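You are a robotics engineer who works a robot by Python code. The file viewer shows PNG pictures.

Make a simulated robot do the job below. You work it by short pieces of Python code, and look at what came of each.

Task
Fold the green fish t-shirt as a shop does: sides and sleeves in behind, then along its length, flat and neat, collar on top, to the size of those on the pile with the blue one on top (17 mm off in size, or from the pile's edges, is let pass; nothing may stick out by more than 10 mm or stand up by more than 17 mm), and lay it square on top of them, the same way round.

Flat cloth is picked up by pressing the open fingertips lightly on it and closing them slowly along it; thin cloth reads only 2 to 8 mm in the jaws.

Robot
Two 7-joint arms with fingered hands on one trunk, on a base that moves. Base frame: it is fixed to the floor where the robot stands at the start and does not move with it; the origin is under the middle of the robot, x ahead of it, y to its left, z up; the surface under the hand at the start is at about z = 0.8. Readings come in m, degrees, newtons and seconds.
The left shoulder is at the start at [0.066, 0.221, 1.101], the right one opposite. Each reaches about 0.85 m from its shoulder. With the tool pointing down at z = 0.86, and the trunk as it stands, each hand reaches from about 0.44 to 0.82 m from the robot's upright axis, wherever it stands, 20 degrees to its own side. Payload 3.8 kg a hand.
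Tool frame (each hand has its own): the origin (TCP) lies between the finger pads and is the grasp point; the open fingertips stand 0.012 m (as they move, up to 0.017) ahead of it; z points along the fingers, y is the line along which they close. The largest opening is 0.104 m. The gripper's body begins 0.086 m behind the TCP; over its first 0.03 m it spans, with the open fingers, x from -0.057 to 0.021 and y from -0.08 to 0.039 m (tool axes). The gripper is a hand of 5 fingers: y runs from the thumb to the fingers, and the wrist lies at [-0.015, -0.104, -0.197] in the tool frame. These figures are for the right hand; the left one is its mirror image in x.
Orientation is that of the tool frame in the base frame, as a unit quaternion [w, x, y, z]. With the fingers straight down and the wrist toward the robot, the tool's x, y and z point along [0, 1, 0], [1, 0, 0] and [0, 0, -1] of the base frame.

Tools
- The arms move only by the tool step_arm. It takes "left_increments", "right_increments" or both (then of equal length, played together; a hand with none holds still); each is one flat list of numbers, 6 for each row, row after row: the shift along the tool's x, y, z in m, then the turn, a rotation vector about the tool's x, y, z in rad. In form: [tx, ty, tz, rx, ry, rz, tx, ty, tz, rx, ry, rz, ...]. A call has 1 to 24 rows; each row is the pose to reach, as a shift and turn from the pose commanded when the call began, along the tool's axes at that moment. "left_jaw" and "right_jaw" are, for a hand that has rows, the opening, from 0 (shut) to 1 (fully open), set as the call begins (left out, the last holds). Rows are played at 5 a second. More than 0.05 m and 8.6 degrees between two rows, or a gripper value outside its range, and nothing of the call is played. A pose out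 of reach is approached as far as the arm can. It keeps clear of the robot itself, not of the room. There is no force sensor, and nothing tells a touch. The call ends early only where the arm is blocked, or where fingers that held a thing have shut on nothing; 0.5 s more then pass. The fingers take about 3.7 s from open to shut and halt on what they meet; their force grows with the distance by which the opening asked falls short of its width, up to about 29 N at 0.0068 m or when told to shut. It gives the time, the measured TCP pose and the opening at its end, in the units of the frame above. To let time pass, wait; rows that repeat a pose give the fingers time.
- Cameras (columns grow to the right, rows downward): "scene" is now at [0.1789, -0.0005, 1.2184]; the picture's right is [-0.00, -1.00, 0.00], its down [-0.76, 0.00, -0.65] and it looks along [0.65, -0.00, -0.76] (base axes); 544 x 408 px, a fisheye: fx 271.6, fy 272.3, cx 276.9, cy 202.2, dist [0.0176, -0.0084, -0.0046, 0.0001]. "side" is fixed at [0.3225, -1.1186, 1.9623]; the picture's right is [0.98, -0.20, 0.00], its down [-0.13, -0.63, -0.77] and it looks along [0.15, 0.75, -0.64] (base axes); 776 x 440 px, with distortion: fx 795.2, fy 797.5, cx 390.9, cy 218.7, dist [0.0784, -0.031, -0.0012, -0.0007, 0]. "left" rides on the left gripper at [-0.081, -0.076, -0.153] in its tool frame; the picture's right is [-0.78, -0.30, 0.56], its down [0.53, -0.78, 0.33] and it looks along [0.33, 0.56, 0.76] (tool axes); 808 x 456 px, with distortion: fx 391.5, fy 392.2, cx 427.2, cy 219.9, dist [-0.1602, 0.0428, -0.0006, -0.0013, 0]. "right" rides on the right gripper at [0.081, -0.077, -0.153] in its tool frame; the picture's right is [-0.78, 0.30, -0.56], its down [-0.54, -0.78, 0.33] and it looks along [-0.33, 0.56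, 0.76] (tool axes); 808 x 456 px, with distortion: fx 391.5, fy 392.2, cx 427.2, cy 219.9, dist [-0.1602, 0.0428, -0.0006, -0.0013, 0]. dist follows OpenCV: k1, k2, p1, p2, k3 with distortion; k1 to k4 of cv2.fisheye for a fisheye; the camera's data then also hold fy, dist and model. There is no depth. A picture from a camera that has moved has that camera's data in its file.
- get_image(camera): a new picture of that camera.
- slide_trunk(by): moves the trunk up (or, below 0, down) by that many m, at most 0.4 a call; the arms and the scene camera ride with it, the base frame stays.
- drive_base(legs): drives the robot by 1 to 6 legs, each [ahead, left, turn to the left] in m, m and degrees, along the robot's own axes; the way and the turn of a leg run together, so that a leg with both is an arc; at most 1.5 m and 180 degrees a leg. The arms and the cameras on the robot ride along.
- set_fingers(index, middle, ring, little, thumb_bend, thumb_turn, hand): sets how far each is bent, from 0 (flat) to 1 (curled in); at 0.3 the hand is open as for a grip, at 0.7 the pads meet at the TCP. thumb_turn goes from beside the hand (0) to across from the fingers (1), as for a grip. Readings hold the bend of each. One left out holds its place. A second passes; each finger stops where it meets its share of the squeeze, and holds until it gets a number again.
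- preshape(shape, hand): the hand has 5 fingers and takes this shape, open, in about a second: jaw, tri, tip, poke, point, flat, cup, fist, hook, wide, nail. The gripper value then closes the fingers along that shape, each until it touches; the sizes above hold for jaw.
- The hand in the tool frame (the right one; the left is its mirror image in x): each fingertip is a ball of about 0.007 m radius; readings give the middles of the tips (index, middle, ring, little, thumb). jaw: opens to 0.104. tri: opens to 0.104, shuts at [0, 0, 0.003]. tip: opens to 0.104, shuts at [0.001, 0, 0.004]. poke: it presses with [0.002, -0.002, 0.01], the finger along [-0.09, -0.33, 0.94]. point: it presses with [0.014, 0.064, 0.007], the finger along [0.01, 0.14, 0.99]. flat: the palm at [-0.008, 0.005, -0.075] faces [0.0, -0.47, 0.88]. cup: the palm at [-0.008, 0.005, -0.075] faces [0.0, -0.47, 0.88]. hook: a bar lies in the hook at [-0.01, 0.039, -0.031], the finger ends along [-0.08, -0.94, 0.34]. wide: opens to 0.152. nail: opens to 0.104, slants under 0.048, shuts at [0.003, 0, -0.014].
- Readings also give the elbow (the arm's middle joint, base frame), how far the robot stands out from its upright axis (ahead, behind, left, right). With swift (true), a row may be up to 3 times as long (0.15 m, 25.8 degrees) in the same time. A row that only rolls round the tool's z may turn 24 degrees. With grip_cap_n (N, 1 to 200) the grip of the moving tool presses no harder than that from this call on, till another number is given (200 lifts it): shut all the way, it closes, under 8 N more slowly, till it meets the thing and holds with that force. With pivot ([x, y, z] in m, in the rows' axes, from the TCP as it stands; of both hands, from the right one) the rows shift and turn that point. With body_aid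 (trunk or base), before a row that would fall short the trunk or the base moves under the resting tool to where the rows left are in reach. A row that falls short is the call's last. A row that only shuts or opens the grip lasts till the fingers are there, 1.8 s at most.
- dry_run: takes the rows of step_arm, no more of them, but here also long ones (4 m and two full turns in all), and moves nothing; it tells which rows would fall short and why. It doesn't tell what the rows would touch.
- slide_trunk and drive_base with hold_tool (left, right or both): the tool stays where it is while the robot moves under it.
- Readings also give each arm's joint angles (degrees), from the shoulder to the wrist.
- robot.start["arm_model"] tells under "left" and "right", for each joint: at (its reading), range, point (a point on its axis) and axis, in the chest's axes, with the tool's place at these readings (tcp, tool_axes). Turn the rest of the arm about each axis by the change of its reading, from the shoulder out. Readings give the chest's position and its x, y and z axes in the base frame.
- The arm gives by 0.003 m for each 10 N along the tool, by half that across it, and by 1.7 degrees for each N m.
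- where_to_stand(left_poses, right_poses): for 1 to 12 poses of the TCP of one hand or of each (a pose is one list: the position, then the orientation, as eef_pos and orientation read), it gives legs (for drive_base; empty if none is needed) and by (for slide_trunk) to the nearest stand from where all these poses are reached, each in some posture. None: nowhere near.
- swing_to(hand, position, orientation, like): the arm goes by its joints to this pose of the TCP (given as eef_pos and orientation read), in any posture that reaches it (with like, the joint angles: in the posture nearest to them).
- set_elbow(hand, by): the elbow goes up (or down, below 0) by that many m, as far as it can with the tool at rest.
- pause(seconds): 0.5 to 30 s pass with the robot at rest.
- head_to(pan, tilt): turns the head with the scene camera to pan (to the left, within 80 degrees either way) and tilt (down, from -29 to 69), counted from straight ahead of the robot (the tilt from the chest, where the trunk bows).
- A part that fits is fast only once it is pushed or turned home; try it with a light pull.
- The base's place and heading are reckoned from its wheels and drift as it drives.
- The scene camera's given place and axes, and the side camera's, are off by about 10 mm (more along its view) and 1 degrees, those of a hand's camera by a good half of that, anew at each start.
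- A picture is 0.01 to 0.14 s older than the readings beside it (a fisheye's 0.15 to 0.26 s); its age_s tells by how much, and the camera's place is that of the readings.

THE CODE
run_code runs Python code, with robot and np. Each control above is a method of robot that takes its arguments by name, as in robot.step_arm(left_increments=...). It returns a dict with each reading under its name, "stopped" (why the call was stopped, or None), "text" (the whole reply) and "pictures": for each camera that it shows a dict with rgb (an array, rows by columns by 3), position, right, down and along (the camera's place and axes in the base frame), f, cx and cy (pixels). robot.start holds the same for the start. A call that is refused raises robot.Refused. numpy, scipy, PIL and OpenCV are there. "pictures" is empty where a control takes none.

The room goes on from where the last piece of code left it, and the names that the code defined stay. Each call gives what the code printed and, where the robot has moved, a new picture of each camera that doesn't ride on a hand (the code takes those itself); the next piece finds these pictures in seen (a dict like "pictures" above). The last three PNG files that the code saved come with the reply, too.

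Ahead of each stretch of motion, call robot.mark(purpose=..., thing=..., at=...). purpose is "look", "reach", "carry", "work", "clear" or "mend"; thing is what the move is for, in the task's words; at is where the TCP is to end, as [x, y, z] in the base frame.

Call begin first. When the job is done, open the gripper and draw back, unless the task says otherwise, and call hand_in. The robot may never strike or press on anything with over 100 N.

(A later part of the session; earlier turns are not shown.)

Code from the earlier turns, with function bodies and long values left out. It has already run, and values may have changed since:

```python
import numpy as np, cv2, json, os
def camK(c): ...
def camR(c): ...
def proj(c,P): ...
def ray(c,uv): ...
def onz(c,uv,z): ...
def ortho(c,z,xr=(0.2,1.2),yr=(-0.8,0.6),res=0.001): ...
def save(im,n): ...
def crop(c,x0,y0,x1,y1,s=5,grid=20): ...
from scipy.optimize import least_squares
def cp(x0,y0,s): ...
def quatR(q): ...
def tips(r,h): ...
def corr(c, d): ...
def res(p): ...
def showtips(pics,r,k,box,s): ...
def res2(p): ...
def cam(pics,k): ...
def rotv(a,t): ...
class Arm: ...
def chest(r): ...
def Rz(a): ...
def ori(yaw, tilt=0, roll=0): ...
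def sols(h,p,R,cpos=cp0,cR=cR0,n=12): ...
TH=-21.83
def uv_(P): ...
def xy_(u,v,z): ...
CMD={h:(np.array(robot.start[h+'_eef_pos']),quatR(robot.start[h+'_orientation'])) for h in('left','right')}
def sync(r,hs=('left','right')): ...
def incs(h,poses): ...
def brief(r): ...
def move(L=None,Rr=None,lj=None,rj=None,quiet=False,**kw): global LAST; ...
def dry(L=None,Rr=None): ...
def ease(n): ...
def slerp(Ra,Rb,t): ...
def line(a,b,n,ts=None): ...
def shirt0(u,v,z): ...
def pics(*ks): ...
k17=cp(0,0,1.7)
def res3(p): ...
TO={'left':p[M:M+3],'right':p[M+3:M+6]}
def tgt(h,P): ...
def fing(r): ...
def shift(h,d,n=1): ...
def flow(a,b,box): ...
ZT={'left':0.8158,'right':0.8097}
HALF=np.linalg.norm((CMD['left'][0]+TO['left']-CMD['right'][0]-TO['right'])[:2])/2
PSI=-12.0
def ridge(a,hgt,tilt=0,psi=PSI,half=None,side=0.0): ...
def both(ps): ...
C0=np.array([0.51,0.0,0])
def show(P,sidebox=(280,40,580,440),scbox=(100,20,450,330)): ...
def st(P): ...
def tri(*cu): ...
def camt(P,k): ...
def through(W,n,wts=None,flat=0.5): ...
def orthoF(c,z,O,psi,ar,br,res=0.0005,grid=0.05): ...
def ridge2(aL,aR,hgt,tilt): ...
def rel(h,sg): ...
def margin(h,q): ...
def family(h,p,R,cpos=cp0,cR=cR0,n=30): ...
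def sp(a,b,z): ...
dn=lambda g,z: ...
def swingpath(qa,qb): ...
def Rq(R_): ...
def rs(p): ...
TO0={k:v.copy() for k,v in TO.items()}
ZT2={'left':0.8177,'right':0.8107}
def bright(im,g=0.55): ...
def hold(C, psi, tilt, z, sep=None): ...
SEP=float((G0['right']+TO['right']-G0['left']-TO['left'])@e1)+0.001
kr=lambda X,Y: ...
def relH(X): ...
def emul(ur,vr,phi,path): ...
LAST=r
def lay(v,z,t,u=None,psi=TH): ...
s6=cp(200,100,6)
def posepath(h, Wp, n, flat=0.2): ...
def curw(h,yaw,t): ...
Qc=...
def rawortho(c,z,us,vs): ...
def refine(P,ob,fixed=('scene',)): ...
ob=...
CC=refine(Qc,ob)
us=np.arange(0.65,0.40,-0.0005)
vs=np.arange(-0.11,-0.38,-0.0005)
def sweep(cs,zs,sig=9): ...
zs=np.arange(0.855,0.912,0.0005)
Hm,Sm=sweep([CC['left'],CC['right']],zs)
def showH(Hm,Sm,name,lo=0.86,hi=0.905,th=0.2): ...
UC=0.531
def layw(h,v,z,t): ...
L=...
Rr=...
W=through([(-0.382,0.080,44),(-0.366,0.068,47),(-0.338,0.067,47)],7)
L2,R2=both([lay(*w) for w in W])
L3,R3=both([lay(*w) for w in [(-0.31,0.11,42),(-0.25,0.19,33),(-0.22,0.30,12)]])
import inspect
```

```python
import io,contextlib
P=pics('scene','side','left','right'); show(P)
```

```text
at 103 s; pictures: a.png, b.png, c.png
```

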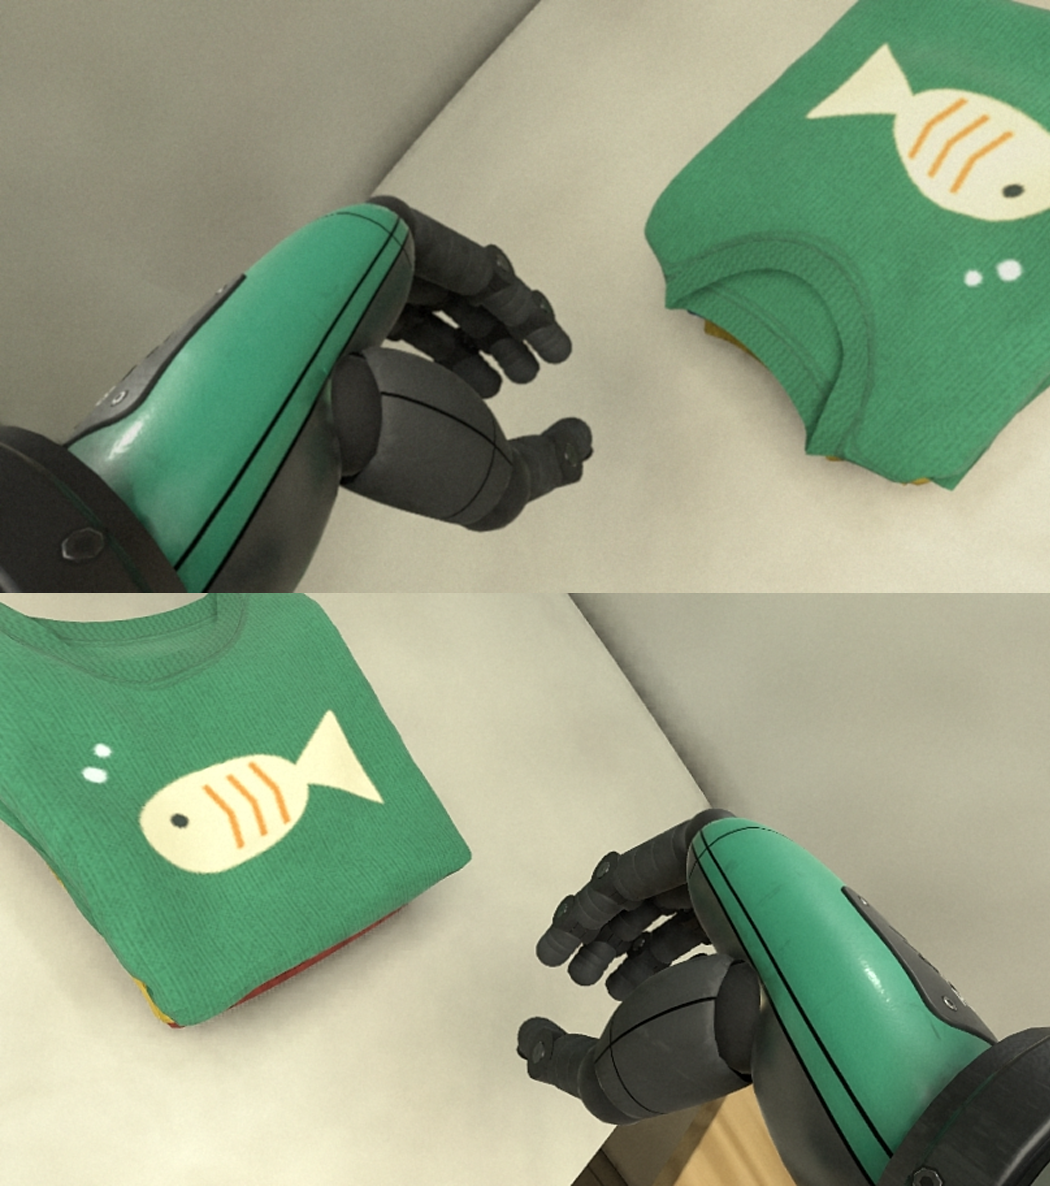

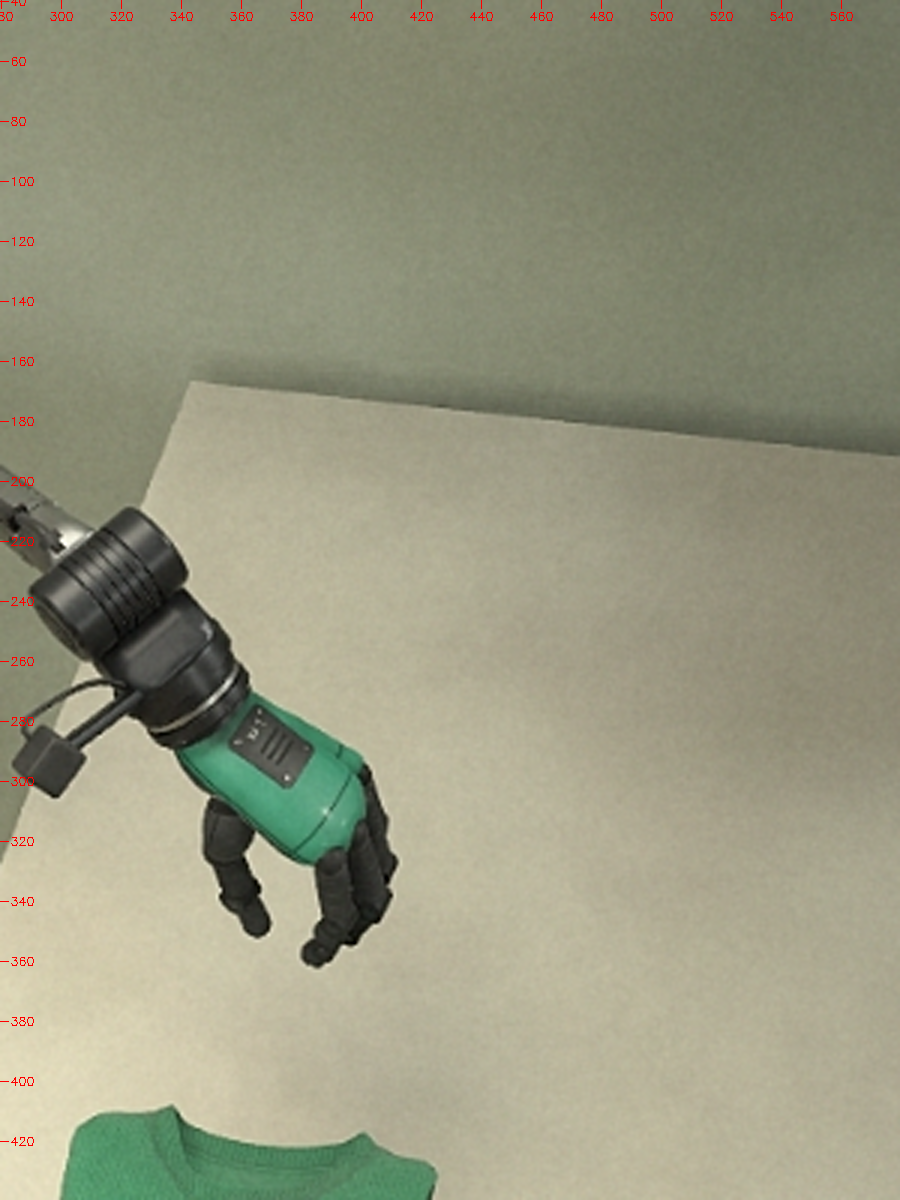

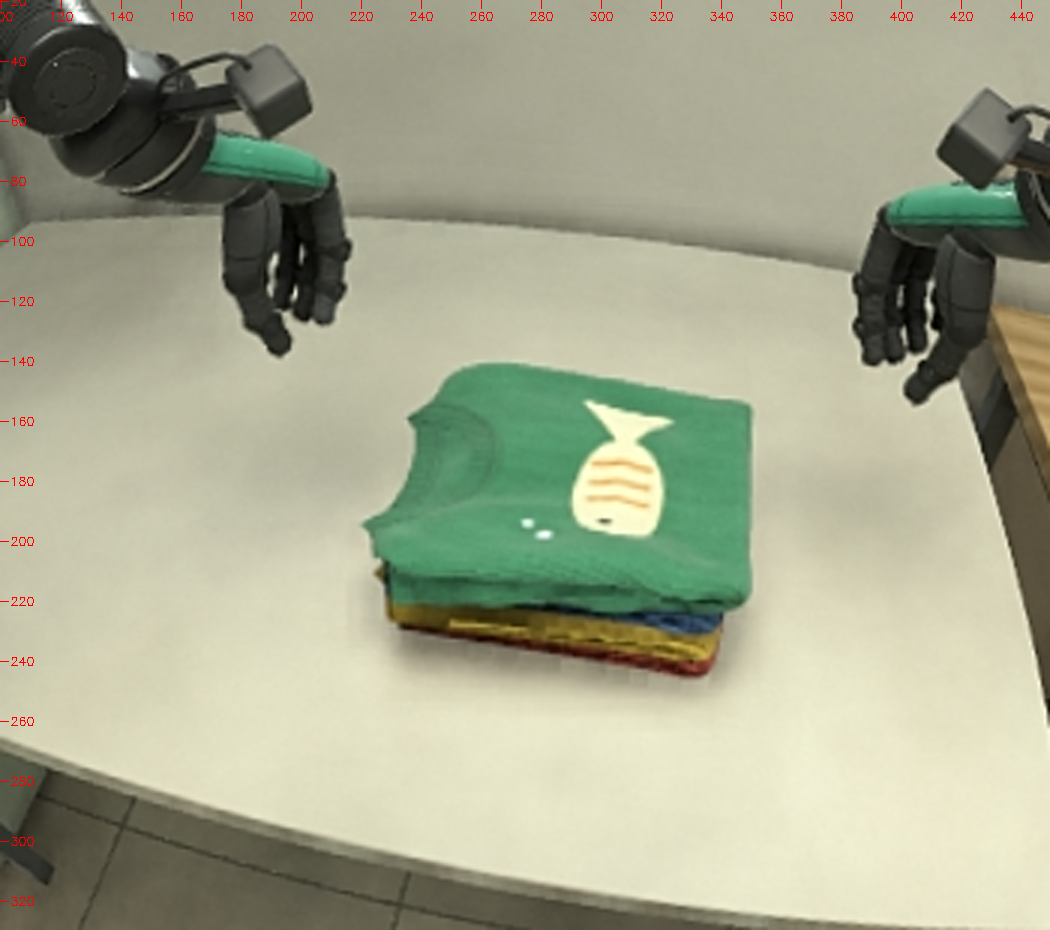

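```python
for nm,A_ in(('L',L),('Rr',Rr),('L2',L2),('R2',R2),('L3',L3),('R3',R3)):
    print(nm,len(A_)); print(np.array([np.r_[uv_(p),R_[:,2]@(Rz(TH)@[0,1,0])] for p,R_ in A_]).round(3)[::max(1,len(A_)//8)]); print(uv_(A_[-1][0]).round(4))
print(LAST['text'])
```

```text
L 23
[[ 0.528 -0.086  0.977  0.001]
 [ 0.522 -0.104  0.984  0.004]
 [ 0.514 -0.13   0.993  0.013]
 [ 0.504 -0.164  0.999  0.033]
 [ 0.494 -0.205  0.999  0.067]
 [ 0.482 -0.25   0.996  0.121]
 [ 0.473 -0.295  0.99   0.195]
 [ 0.469 -0.337  0.98   0.288]
 [ 0.467 -0.378  0.959  0.411]
 [ 0.467 -0.389  0.935  0.526]
 [ 0.467 -0.388  0.911  0.629]
 [ 0.467 -0.385  0.895  0.695]]
[ 0.467  -0.3853  0.8946]
Rr 23
[[ 0.552 -0.431  0.976  0.003]
 [ 0.559 -0.434  0.979  0.018]
 [ 0.568 -0.435  0.98   0.054]
 [ 0.577 -0.431  0.976  0.128]
 [ 0.585 -0.421  0.966  0.24 ]
 [ 0.59  -0.408  0.956  0.349]
 [ 0.595 -0.396  0.945  0.448]
 [ 0.595 -0.39   0.933  0.529]
 [ 0.595 -0.387  0.921  0.594]
 [ 0.595 -0.385  0.909  0.643]
 [ 0.595 -0.384  0.9    0.676]
 [ 0.595 -0.384  0.894  0.695]]
[ 0.5953 -0.3841  0.8938]
L2 7
[[ 0.467 -0.382  0.891  0.707]
 [ 0.467 -0.376  0.886  0.722]
 [ 0.467 -0.369  0.882  0.731]
 [ 0.467 -0.361  0.882  0.731]
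 [ 0.467 -0.353  0.882  0.731]
 [ 0.467 -0.346  0.881  0.731]
 [ 0.467 -0.341  0.881  0.731]]
[ 0.467  -0.3411  0.8814]
R2 7
[[ 0.595 -0.381  0.89   0.707]
 [ 0.595 -0.376  0.885  0.722]
 [ 0.595 -0.369  0.882  0.731]
 [ 0.595 -0.361  0.881  0.731]
 [ 0.595 -0.352  0.881  0.731]
 [ 0.595 -0.345  0.881  0.731]
 [ 0.595 -0.34   0.881  0.731]]
[ 0.5953 -0.3403  0.881 ]
L3 3
[[ 0.467 -0.313  0.925  0.669]
 [ 0.467 -0.254  1.005  0.545]
 [ 0.467 -0.224  1.117  0.208]]
[ 0.467  -0.2245  1.1168]
R3 3
[[ 0.595 -0.312  0.924  0.669]
 [ 0.595 -0.252  1.003  0.545]
 [ 0.595 -0.221  1.112  0.208]]
[ 0.5953 -0.2209  1.1116]
time_s: 102.9
left_eef_pos: [0.4618, -0.2727, 0.9766]
left_orientation: [-0.001, 0.887, 0.462, -0.001]
left_opening: 0.0215
left_shape: jaw
left_bend: [0.62, 0.62, 0.61, 0.62, 0.61, 1.0]
left_fingertips: [[-0.0062, 0.0172, 0.0044], [0.0114, 0.018, 0.0038], [0.0266, 0.0179, 0.0007], [0.0438, 0.0197, -0.0119], [-0.0004, -0.0183, 0.0026]]
left_joint angles: [107.5, 53.0, -85.5, 104.2, 77.8, -65.9, 31.2]
left_elbow: [0.214, 0.076, 1.124]
right_eef_pos: [0.3485, -0.6049, 0.9761]
right_orientation: [-0.003, 0.677, 0.736, 0.0]
right_opening: 0.0211
right_shape: jaw
right_bend: [0.62, 0.62, 0.62, 0.62, 0.62, 1.0]
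right_fingertips: [[0.006, 0.0172, 0.0044], [-0.0115, 0.017, 0.0038], [-0.0276, 0.0174, -0.0001], [-0.0429, 0.0197, -0.0118], [0.0006, -0.0184, 0.0035]]
right_joint angles: [80.1, 61.6, -53.1, 115.6, 69.0, -79.3, 32.3]
right_elbow: [-0.012, -0.7989, 1.0601]
left joints allow a turn about the tool's z of: [120.0, -160.0]
right joints allow a turn about the tool's z of: [160.0, -180.0]
trunk travel left (down, up): [-0.184, 0.272]
robot x, y, heading: [-0.1306, -0.2926, -11.7]
stands out: [0.64, 0.36, 0.5, 0.54]
chest position: [-0.1068, -0.3026, 1.108]
chest axes: [[0.9601, -0.2007, -0.1948], [0.2046, 0.9788, 0.0], [0.1907, -0.0399, 0.9808]]
head pan, tilt: [0.1, 37.9]
at 103 s; pictures: none, as the robot has not moved
```

```python
robot.mark(purpose="mend",thing="green fish t-shirt: take it off the pile to refold it narrower",at=[float(x) for x in (L2[-1][0]+R2[-1][0])/2])
r=move(L,Rr,0.36,0.36)
P=pics('scene','side','left','right'); show(P,scbox=(200,60,480,300))
```

```text
t 108.1 stopped None
left uvz [ 0.4664 -0.3867  0.8959] err [-1.  -1.1  1.3] [-0.2  0.1 -0.1] open 0.0347 elbow [ 0.294 -0.177  1.121] q [105.8, -20.2, -95.2, 50.6, 94.3, -93.5, -29.5]
right uvz [ 0.5937 -0.3865  0.8941] err [-2.4 -1.6  0.3] [-0.   0.4 -0.3] open 0.0386 elbow [ 0.291 -0.685  0.952] q [53.7, 42.7, -33.7, 70.7, 131.2, -71.6, -81.0]
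at 108 s; pictures: scene, side, a.png, b.png, c.png
```

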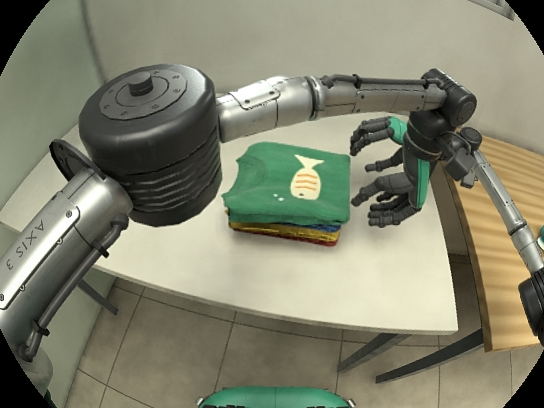

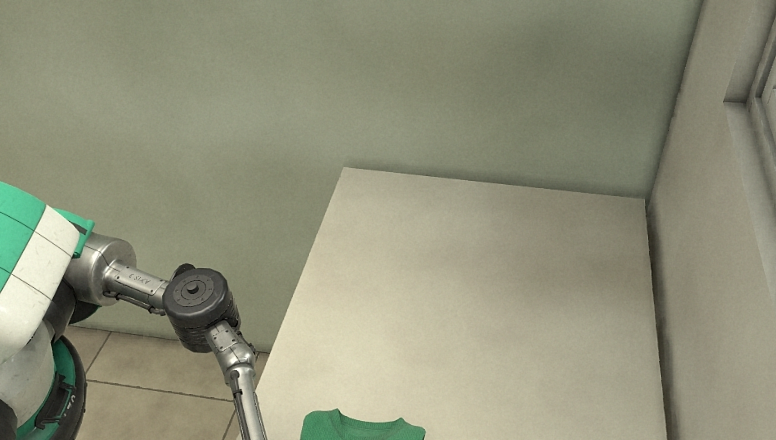

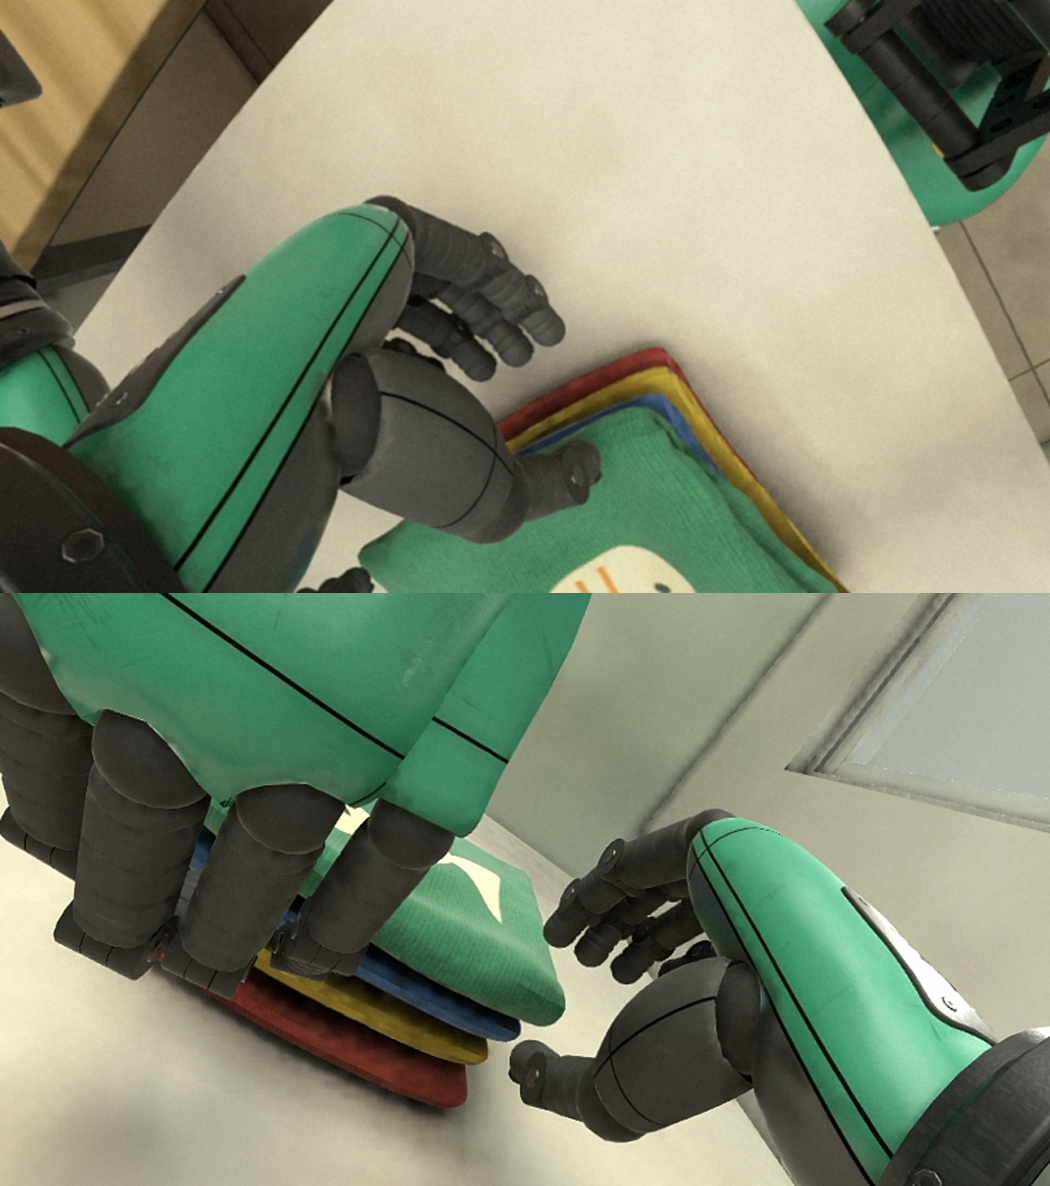

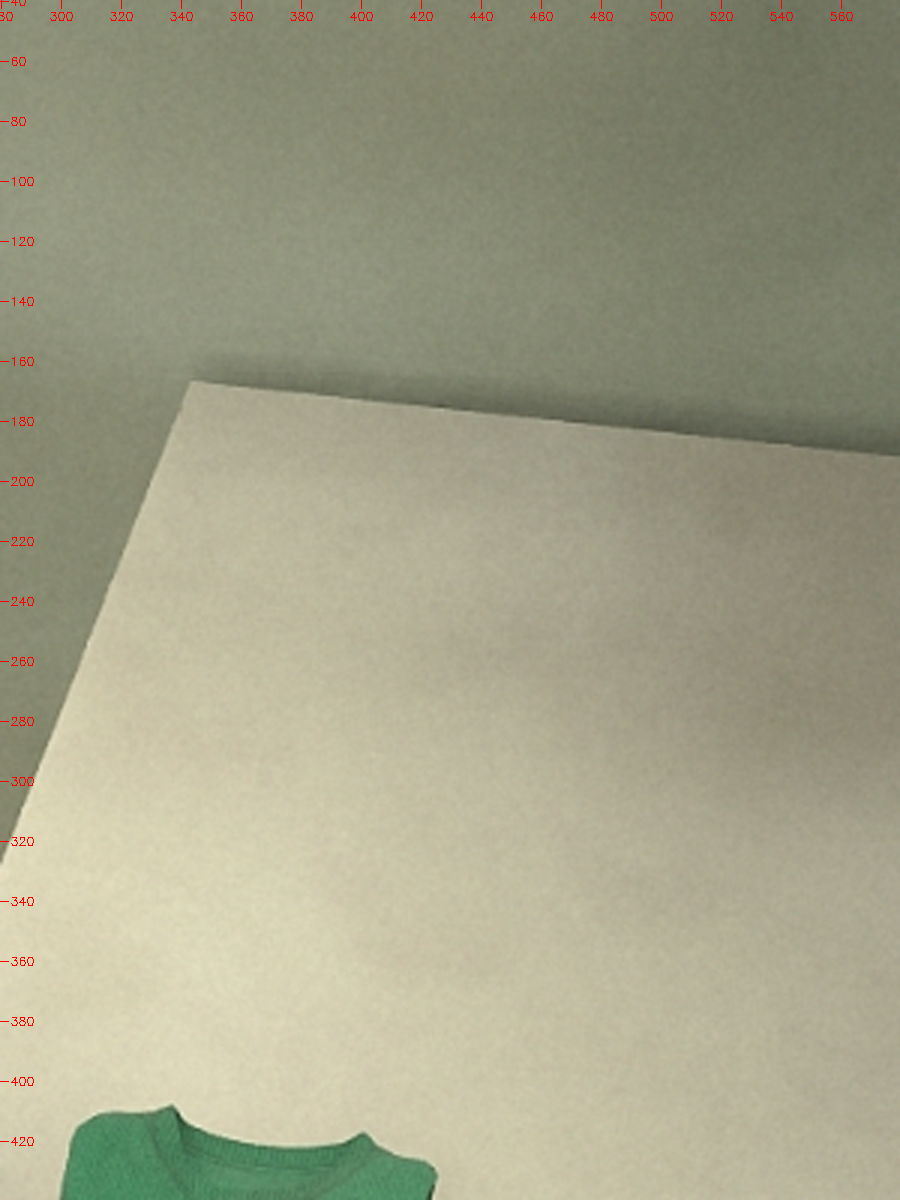

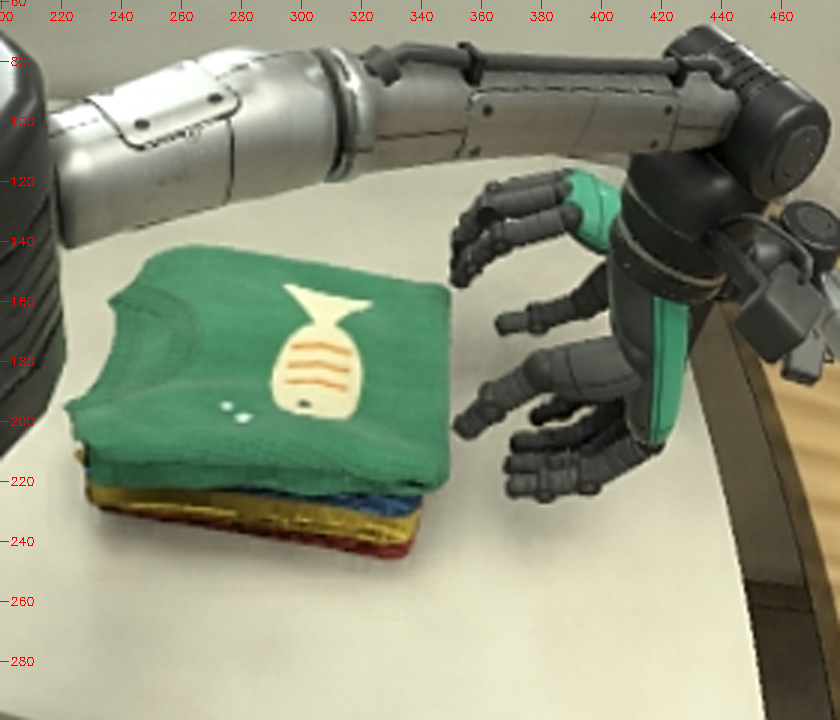

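```python
c=camt(P,'right'); im=cv2.resize(c['rgb'],None,fx=3,fy=3,interpolation=cv2.INTER_CUBIC); im=bright(im,0.7).copy()
for z in (0.80,0.82,0.84,0.85,0.86,0.87,0.88,0.89):
    pts=proj(c,np.array([xy_(u,-0.355,z) for u in np.linspace(0.5,0.62,13)]))*3+1
    cv2.polylines(im,[pts.astype(np.int32)],False,(255,255,0),1); cv2.putText(im,f'{z:.2f}',tuple(pts[-1].astype(int)),0,0.5,(255,0,255),1)
for t_ in tips(LAST,'right'):
    q=proj(c,t_+TO['right'])*3+1; cv2.circle(im,tuple(q.astype(int)),4,(255,0,0),1)
save(im[500:1300,600:1600],'a.png')
for h,g in(('left',L2[-1]),('right',R2[-1])):
    print(h,uv_(g[0]+TO[h]+np.array(LAST[h+'_fingertips'])@g[1].T).round(4))
```

```text
left [[ 0.4586 -0.3549  0.8585]
 [ 0.4764 -0.3562  0.8577]
 [ 0.492  -0.3584  0.8599]
 [ 0.5082 -0.3689  0.8668]
 [ 0.4649 -0.3201  0.8972]]
right [[ 0.5904 -0.3138  0.8997]
 [ 0.6081 -0.3139  0.9003]
 [ 0.625  -0.3169  0.903 ]
 [ 0.6398 -0.3247  0.9117]
 [ 0.5973 -0.3504  0.8614]]
at 108 s; pictures: a.png
```

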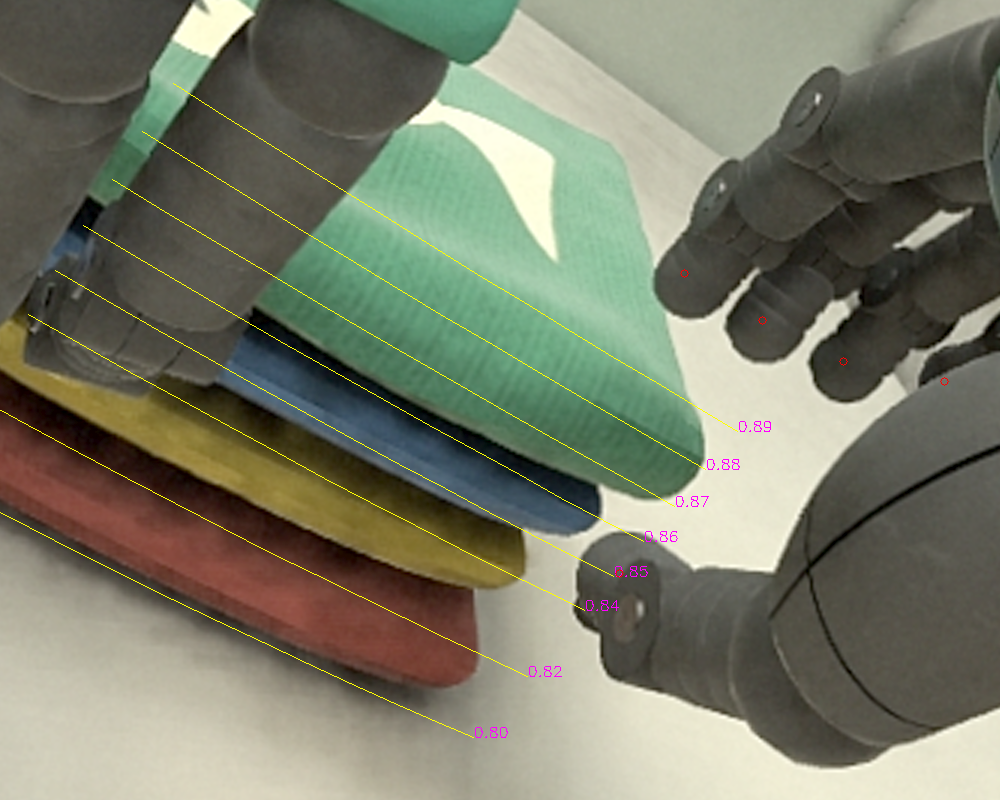

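```python
dz=np.array([0,0,0.002])
La=[(p+dz*min(1,(i+1)/3),R_) for i,(p,R_) in enumerate(L2)]; Ra=[(p+dz*min(1,(i+1)/3),R_) for i,(p,R_) in enumerate(R2)]
r=move(La,Ra); fing(r)
P=pics('scene','side','left','right'); show(P,scbox=(200,60,480,300))
```

```text
t 109.8 stopped None
left uvz [ 0.4667 -0.3425  0.8843] err [-0.8 -1.2  0.9] [-0.2  0.2  0.1] open 0.0347 elbow [ 0.303 -0.138  1.108] q [102.9, -12.5, -93.4, 59.9, 88.8, -96.3, -27.7]
right uvz [ 0.5939 -0.3426  0.8837] err [-2.2 -1.7  0.7] [-0.2  0.1 -0.3] open 0.0386 elbow [ 0.296 -0.665  0.94 ] q [53.4, 38.0, -35.4, 70.1, 131.4, -67.6, -83.1]
left [0.56, 0.55, 0.55, 0.56, 0.56, 1.0] [[-6.4, 24.7, 4.1], [11.4, 26.2, 3.8], [27.0, 26.1, 0.6], [43.2, 28.2, -11.7], [-0.1, -27.3, 3.2]] tipz [0.8565 0.8556 0.8578 0.8647 0.895 ]
right [0.55, 0.55, 0.56, 0.56, 0.55, 1.0] [[6.6, 26.3, 4.4], [-11.1, 26.7, 3.9], [-28.0, 26.6, -0.1], [-42.8, 27.6, -11.8], [-0.3, -26.7, 3.7]] tipz [0.8929 0.8935 0.8962 0.9049 0.8547]
at 110 s; pictures: scene, side, a.png, b.png, c.png
```

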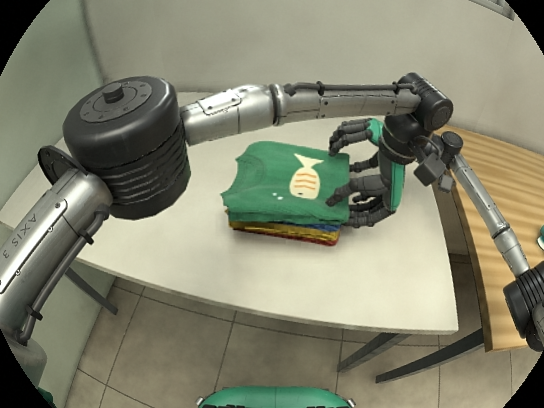

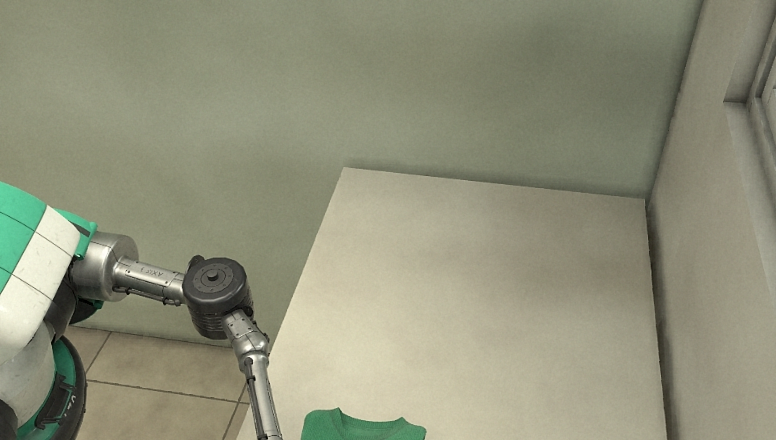

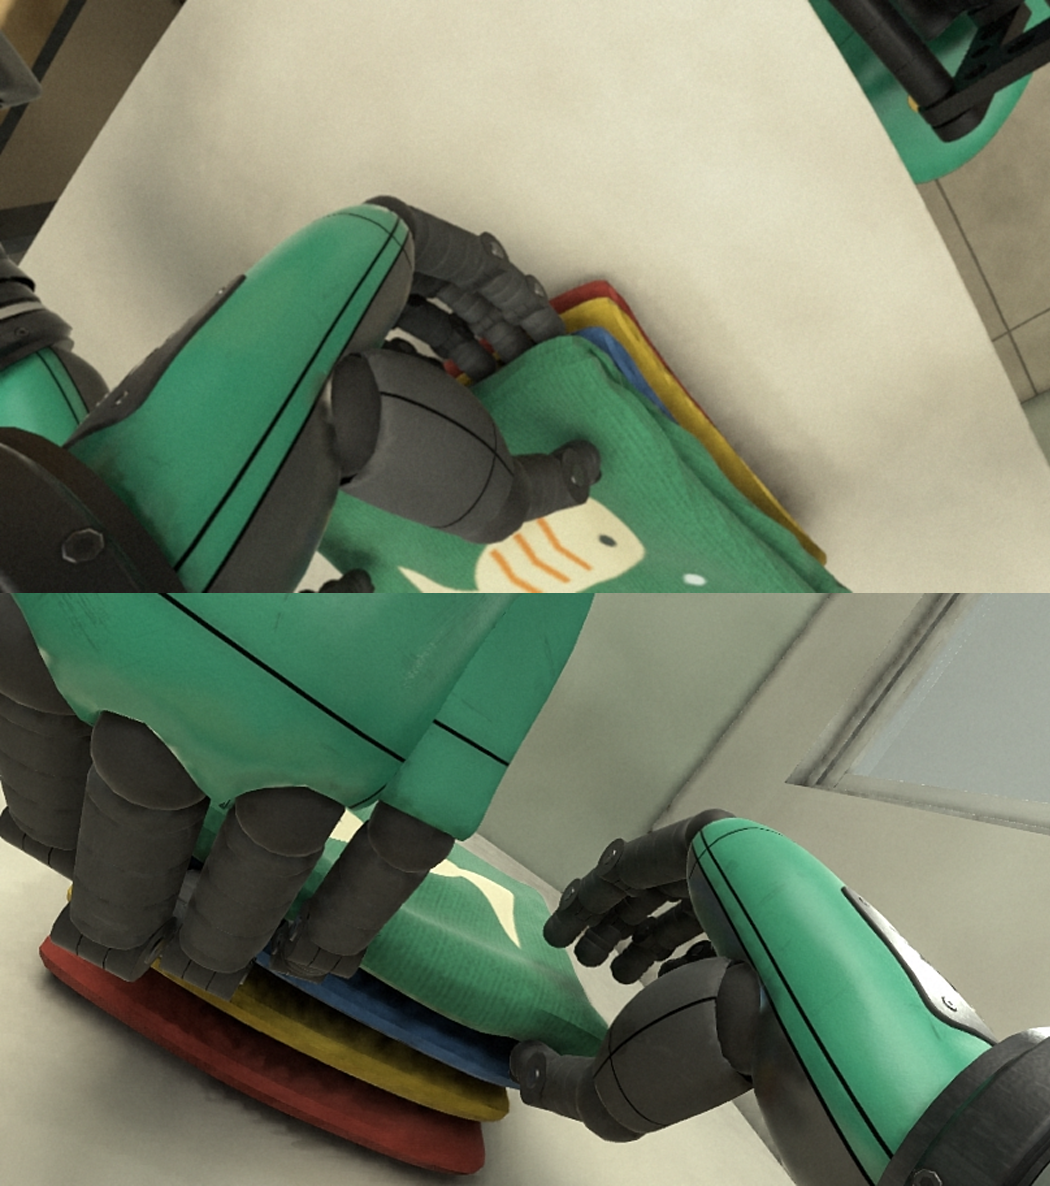

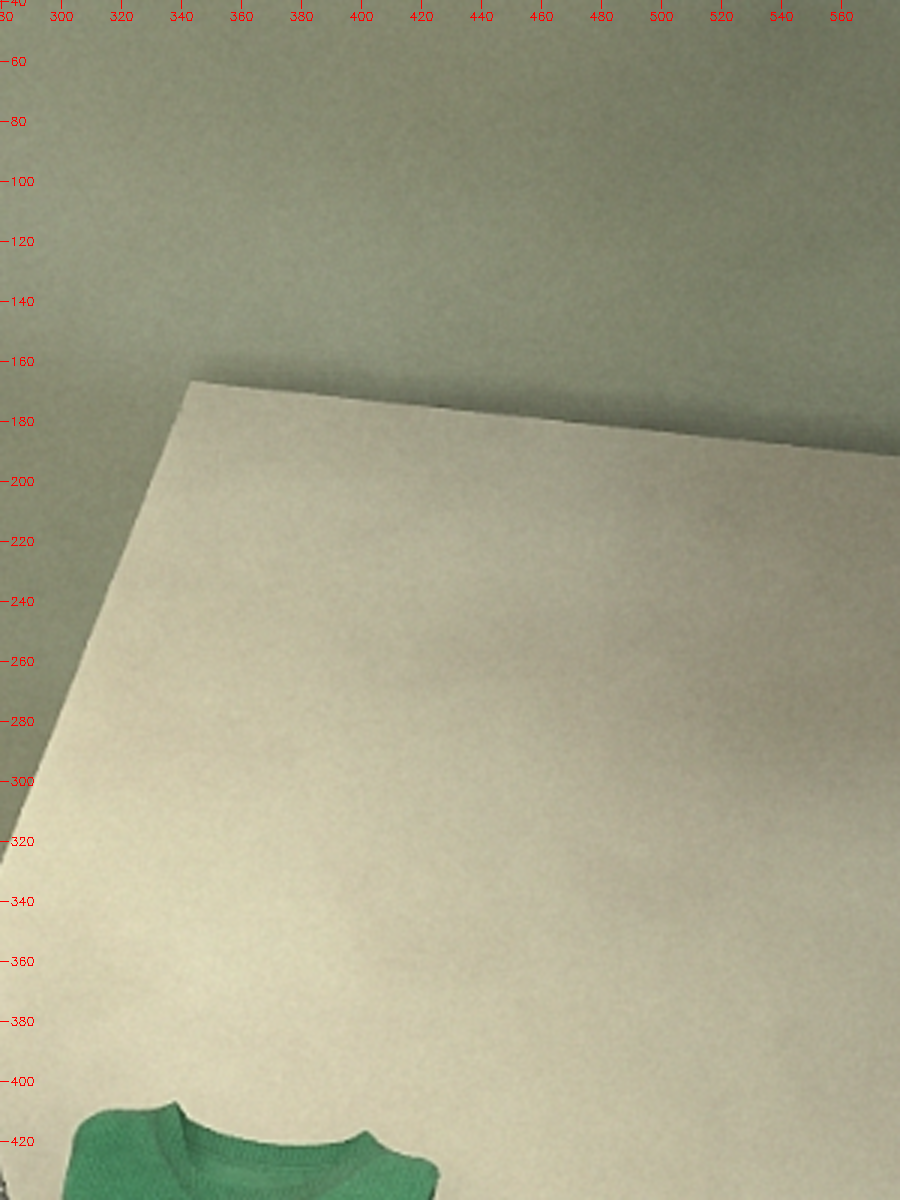

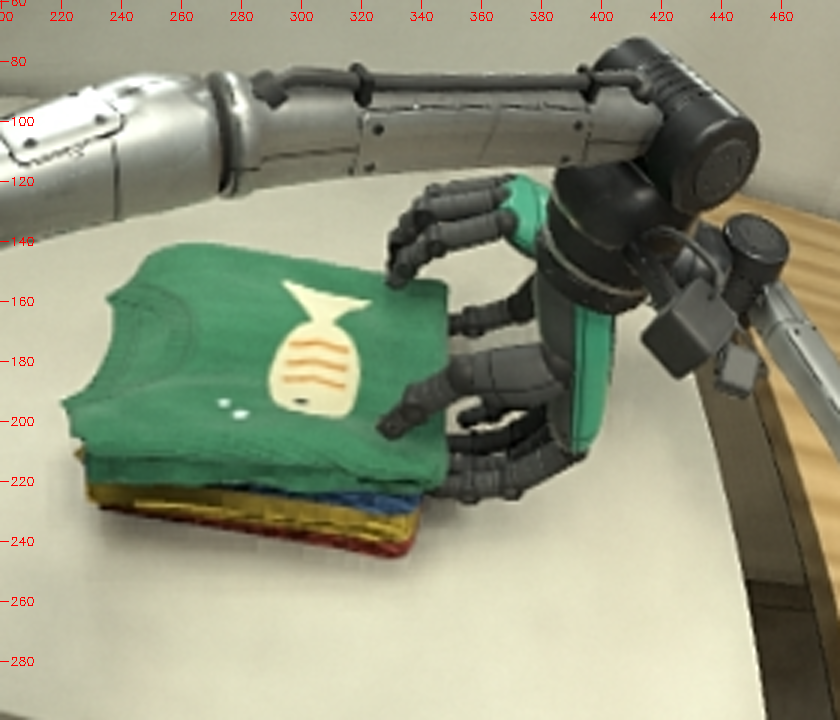

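```python
r=move([CMD['left']]*8,[CMD['right']]*8,0,0); fing(r)
P=pics('scene','side','left','right'); show(P,scbox=(200,60,480,300))
W=[(-0.338,0.069,47),(-0.31,0.112,42),(-0.25,0.19,33),(-0.215,0.30,10)]
L,Rr=both([lay(v,z,t) for v,z,t in through(W,16)])
d=dry(L,Rr)
```

```text
t 113.3 stopped None
left uvz [ 0.4666 -0.3428  0.8846] err [-1.  -1.4  1.2] [-0.1  0.1  0.2] open 0.0 elbow [ 0.303 -0.139  1.108] q [102.9, -12.7, -93.4, 59.8, 88.8, -96.4, -27.7]
right uvz [ 0.5936 -0.343   0.8837] err [-2.6 -1.9  0.7] [-0.2  0.1 -0.3] open 0.0 elbow [ 0.295 -0.665  0.939] q [53.3, 38.1, -35.4, 70.2, 131.4, -67.6, -83.1]
left [0.63, 0.67, 0.7, 0.71, 0.7, 1.0] [[-7.9, 8.9, 6.0], [9.3, 13.3, 1.8], [26.6, 6.3, 0.4], [43.6, 6.3, -13.1], [-0.3, -7.6, 2.8]] tipz [0.867  0.8666 0.8727 0.8819 0.8812]
right [0.67, 0.7, 0.72, 0.72, 0.68, 1.0] [[7.1, 4.6, 5.0], [-11.1, 4.8, 5.3], [-28.1, 0.2, 0.8], [-43.3, 1.3, -11.6], [1.0, -12.4, 3.4]] tipz [0.8766 0.8766 0.8763 0.8856 0.8653]
every row is in reach
left fingertips at the last pose, as now bent (base frame): [[0.341, -0.383, 1.11], [0.356, -0.394, 1.114], [0.374, -0.394, 1.116], [0.388, -0.402, 1.13], [0.354, -0.371, 1.116]]
right fingertips at the last pose, as now bent (base frame): [[0.467, -0.415, 1.108], [0.484, -0.422, 1.108], [0.497, -0.434, 1.111], [0.511, -0.441, 1.124], [0.466, -0.433, 1.106]]
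at 113 s; pictures: scene, side, a.png, b.png, c.png
```

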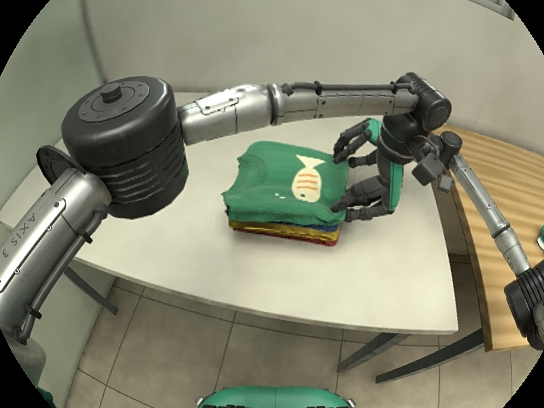

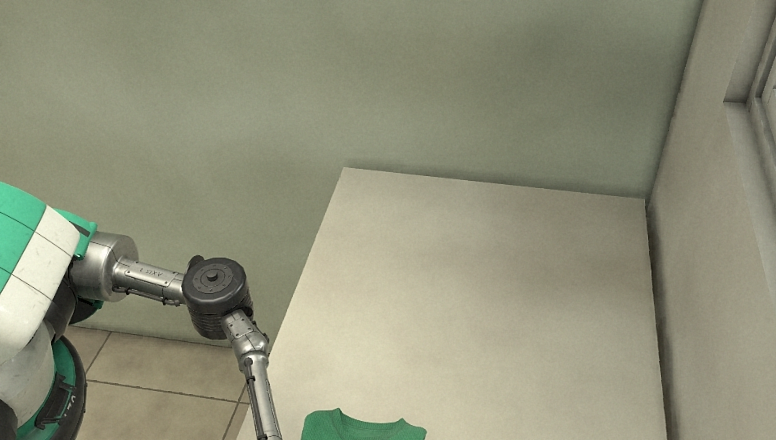

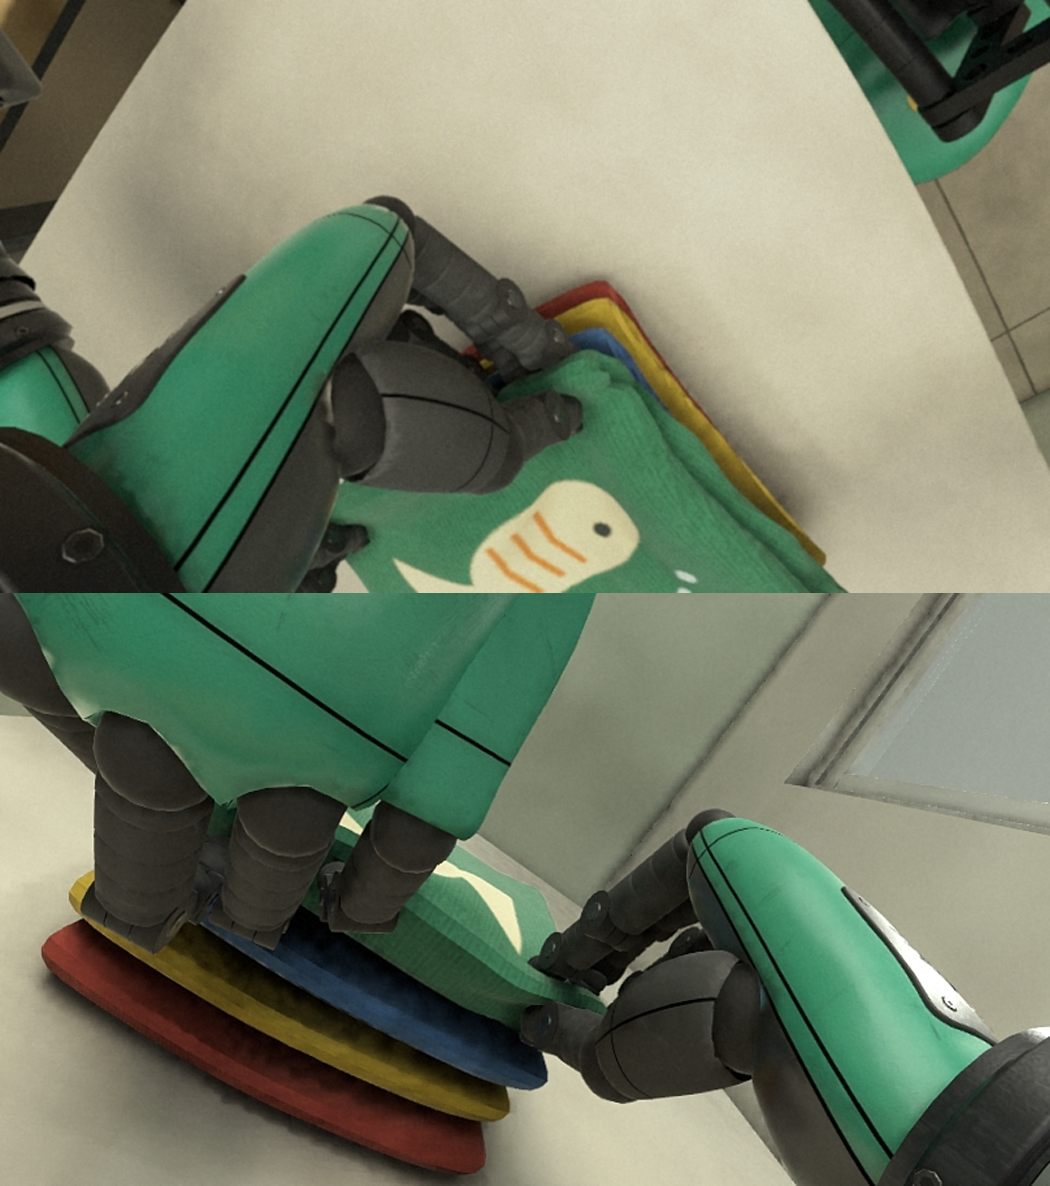

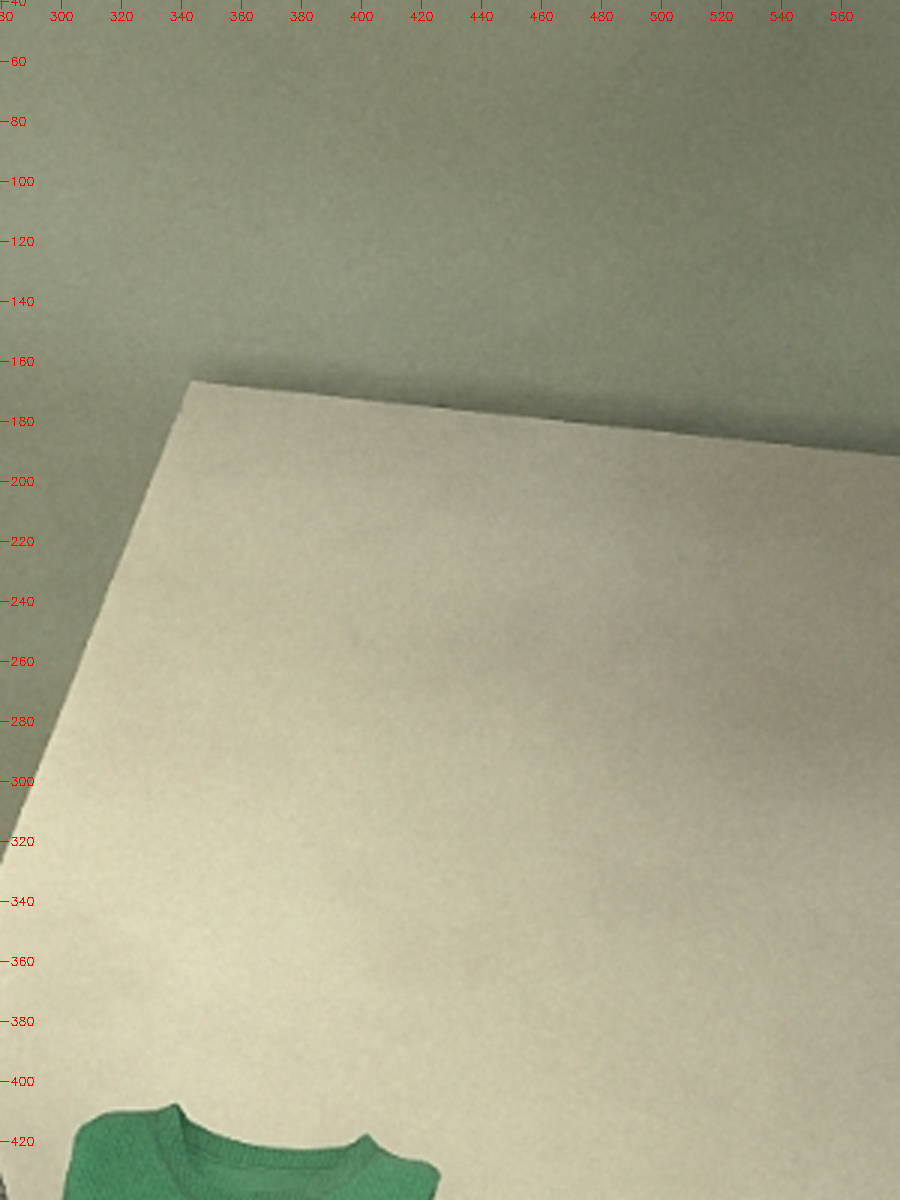

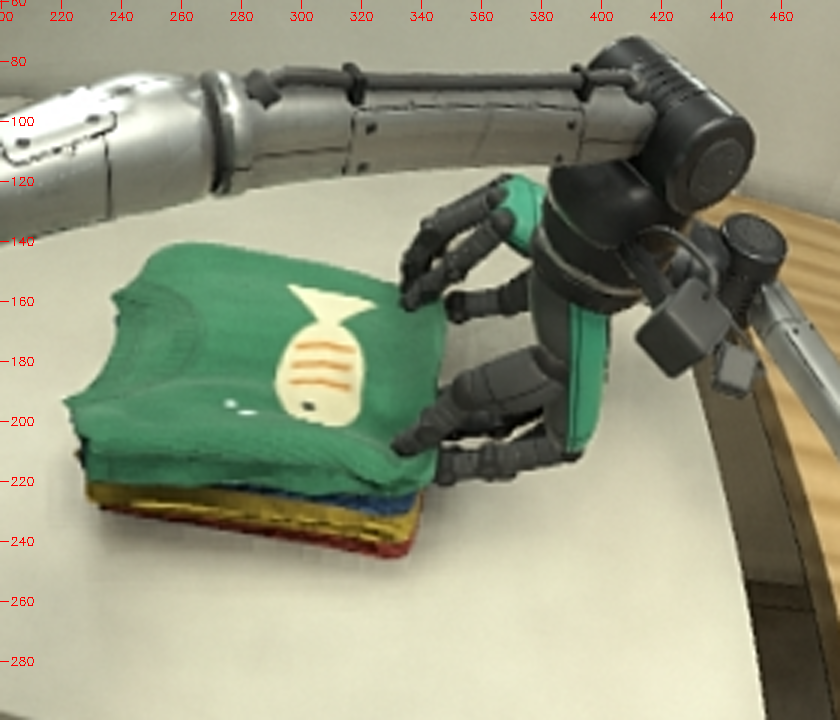

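```python
robot.mark(purpose="mend",thing="green fish t-shirt: lift it off the pile",at=[float(x) for x in (L[-1][0]+Rr[-1][0])/2])
r=move(L,Rr); fing(r)
P=pics('scene','side','left','right'); show(P,scbox=(130,0,480,310))
```

```text
t 117.1 stopped None
left uvz [ 0.4677 -0.2208  1.1186] err [ 0.1 -1.5  1.7] [0.3 0.1 0.1] open 0.0 elbow [0.269 0.033 1.162] q [111.0, 21.6, -64.0, 75.9, 110.6, -100.0, -36.3]
right uvz [ 0.5948 -0.218   1.1118] err [-1.3 -1.8  0.3] [ 0.2  0.5 -0.2] open 0.0 elbow [ 0.381 -0.54   1.141] q [106.1, 16.6, -59.7, 53.6, 105.9, -82.6, -39.0]
left [0.62, 0.65, 0.7, 0.71, 0.7, 1.0] [[-8.2, 11.1, 6.3], [10.0, 14.7, 3.0], [28.1, 4.5, 1.0], [43.3, 5.7, -13.1], [-0.4, -4.4, 3.3]] tipz [1.1035 1.106  1.1097 1.1233 1.1091]
right [0.68, 0.7, 0.72, 0.72, 0.68, 1.0] [[7.1, 4.6, 5.0], [-11.1, 4.8, 5.3], [-28.1, -0.1, 0.4], [-43.3, 1.3, -11.6], [1.0, -12.4, 3.4]] tipz [1.1007 1.1003 1.1041 1.116  1.0993]
at 118 s; pictures: scene, side, a.png, b.png, c.png
```

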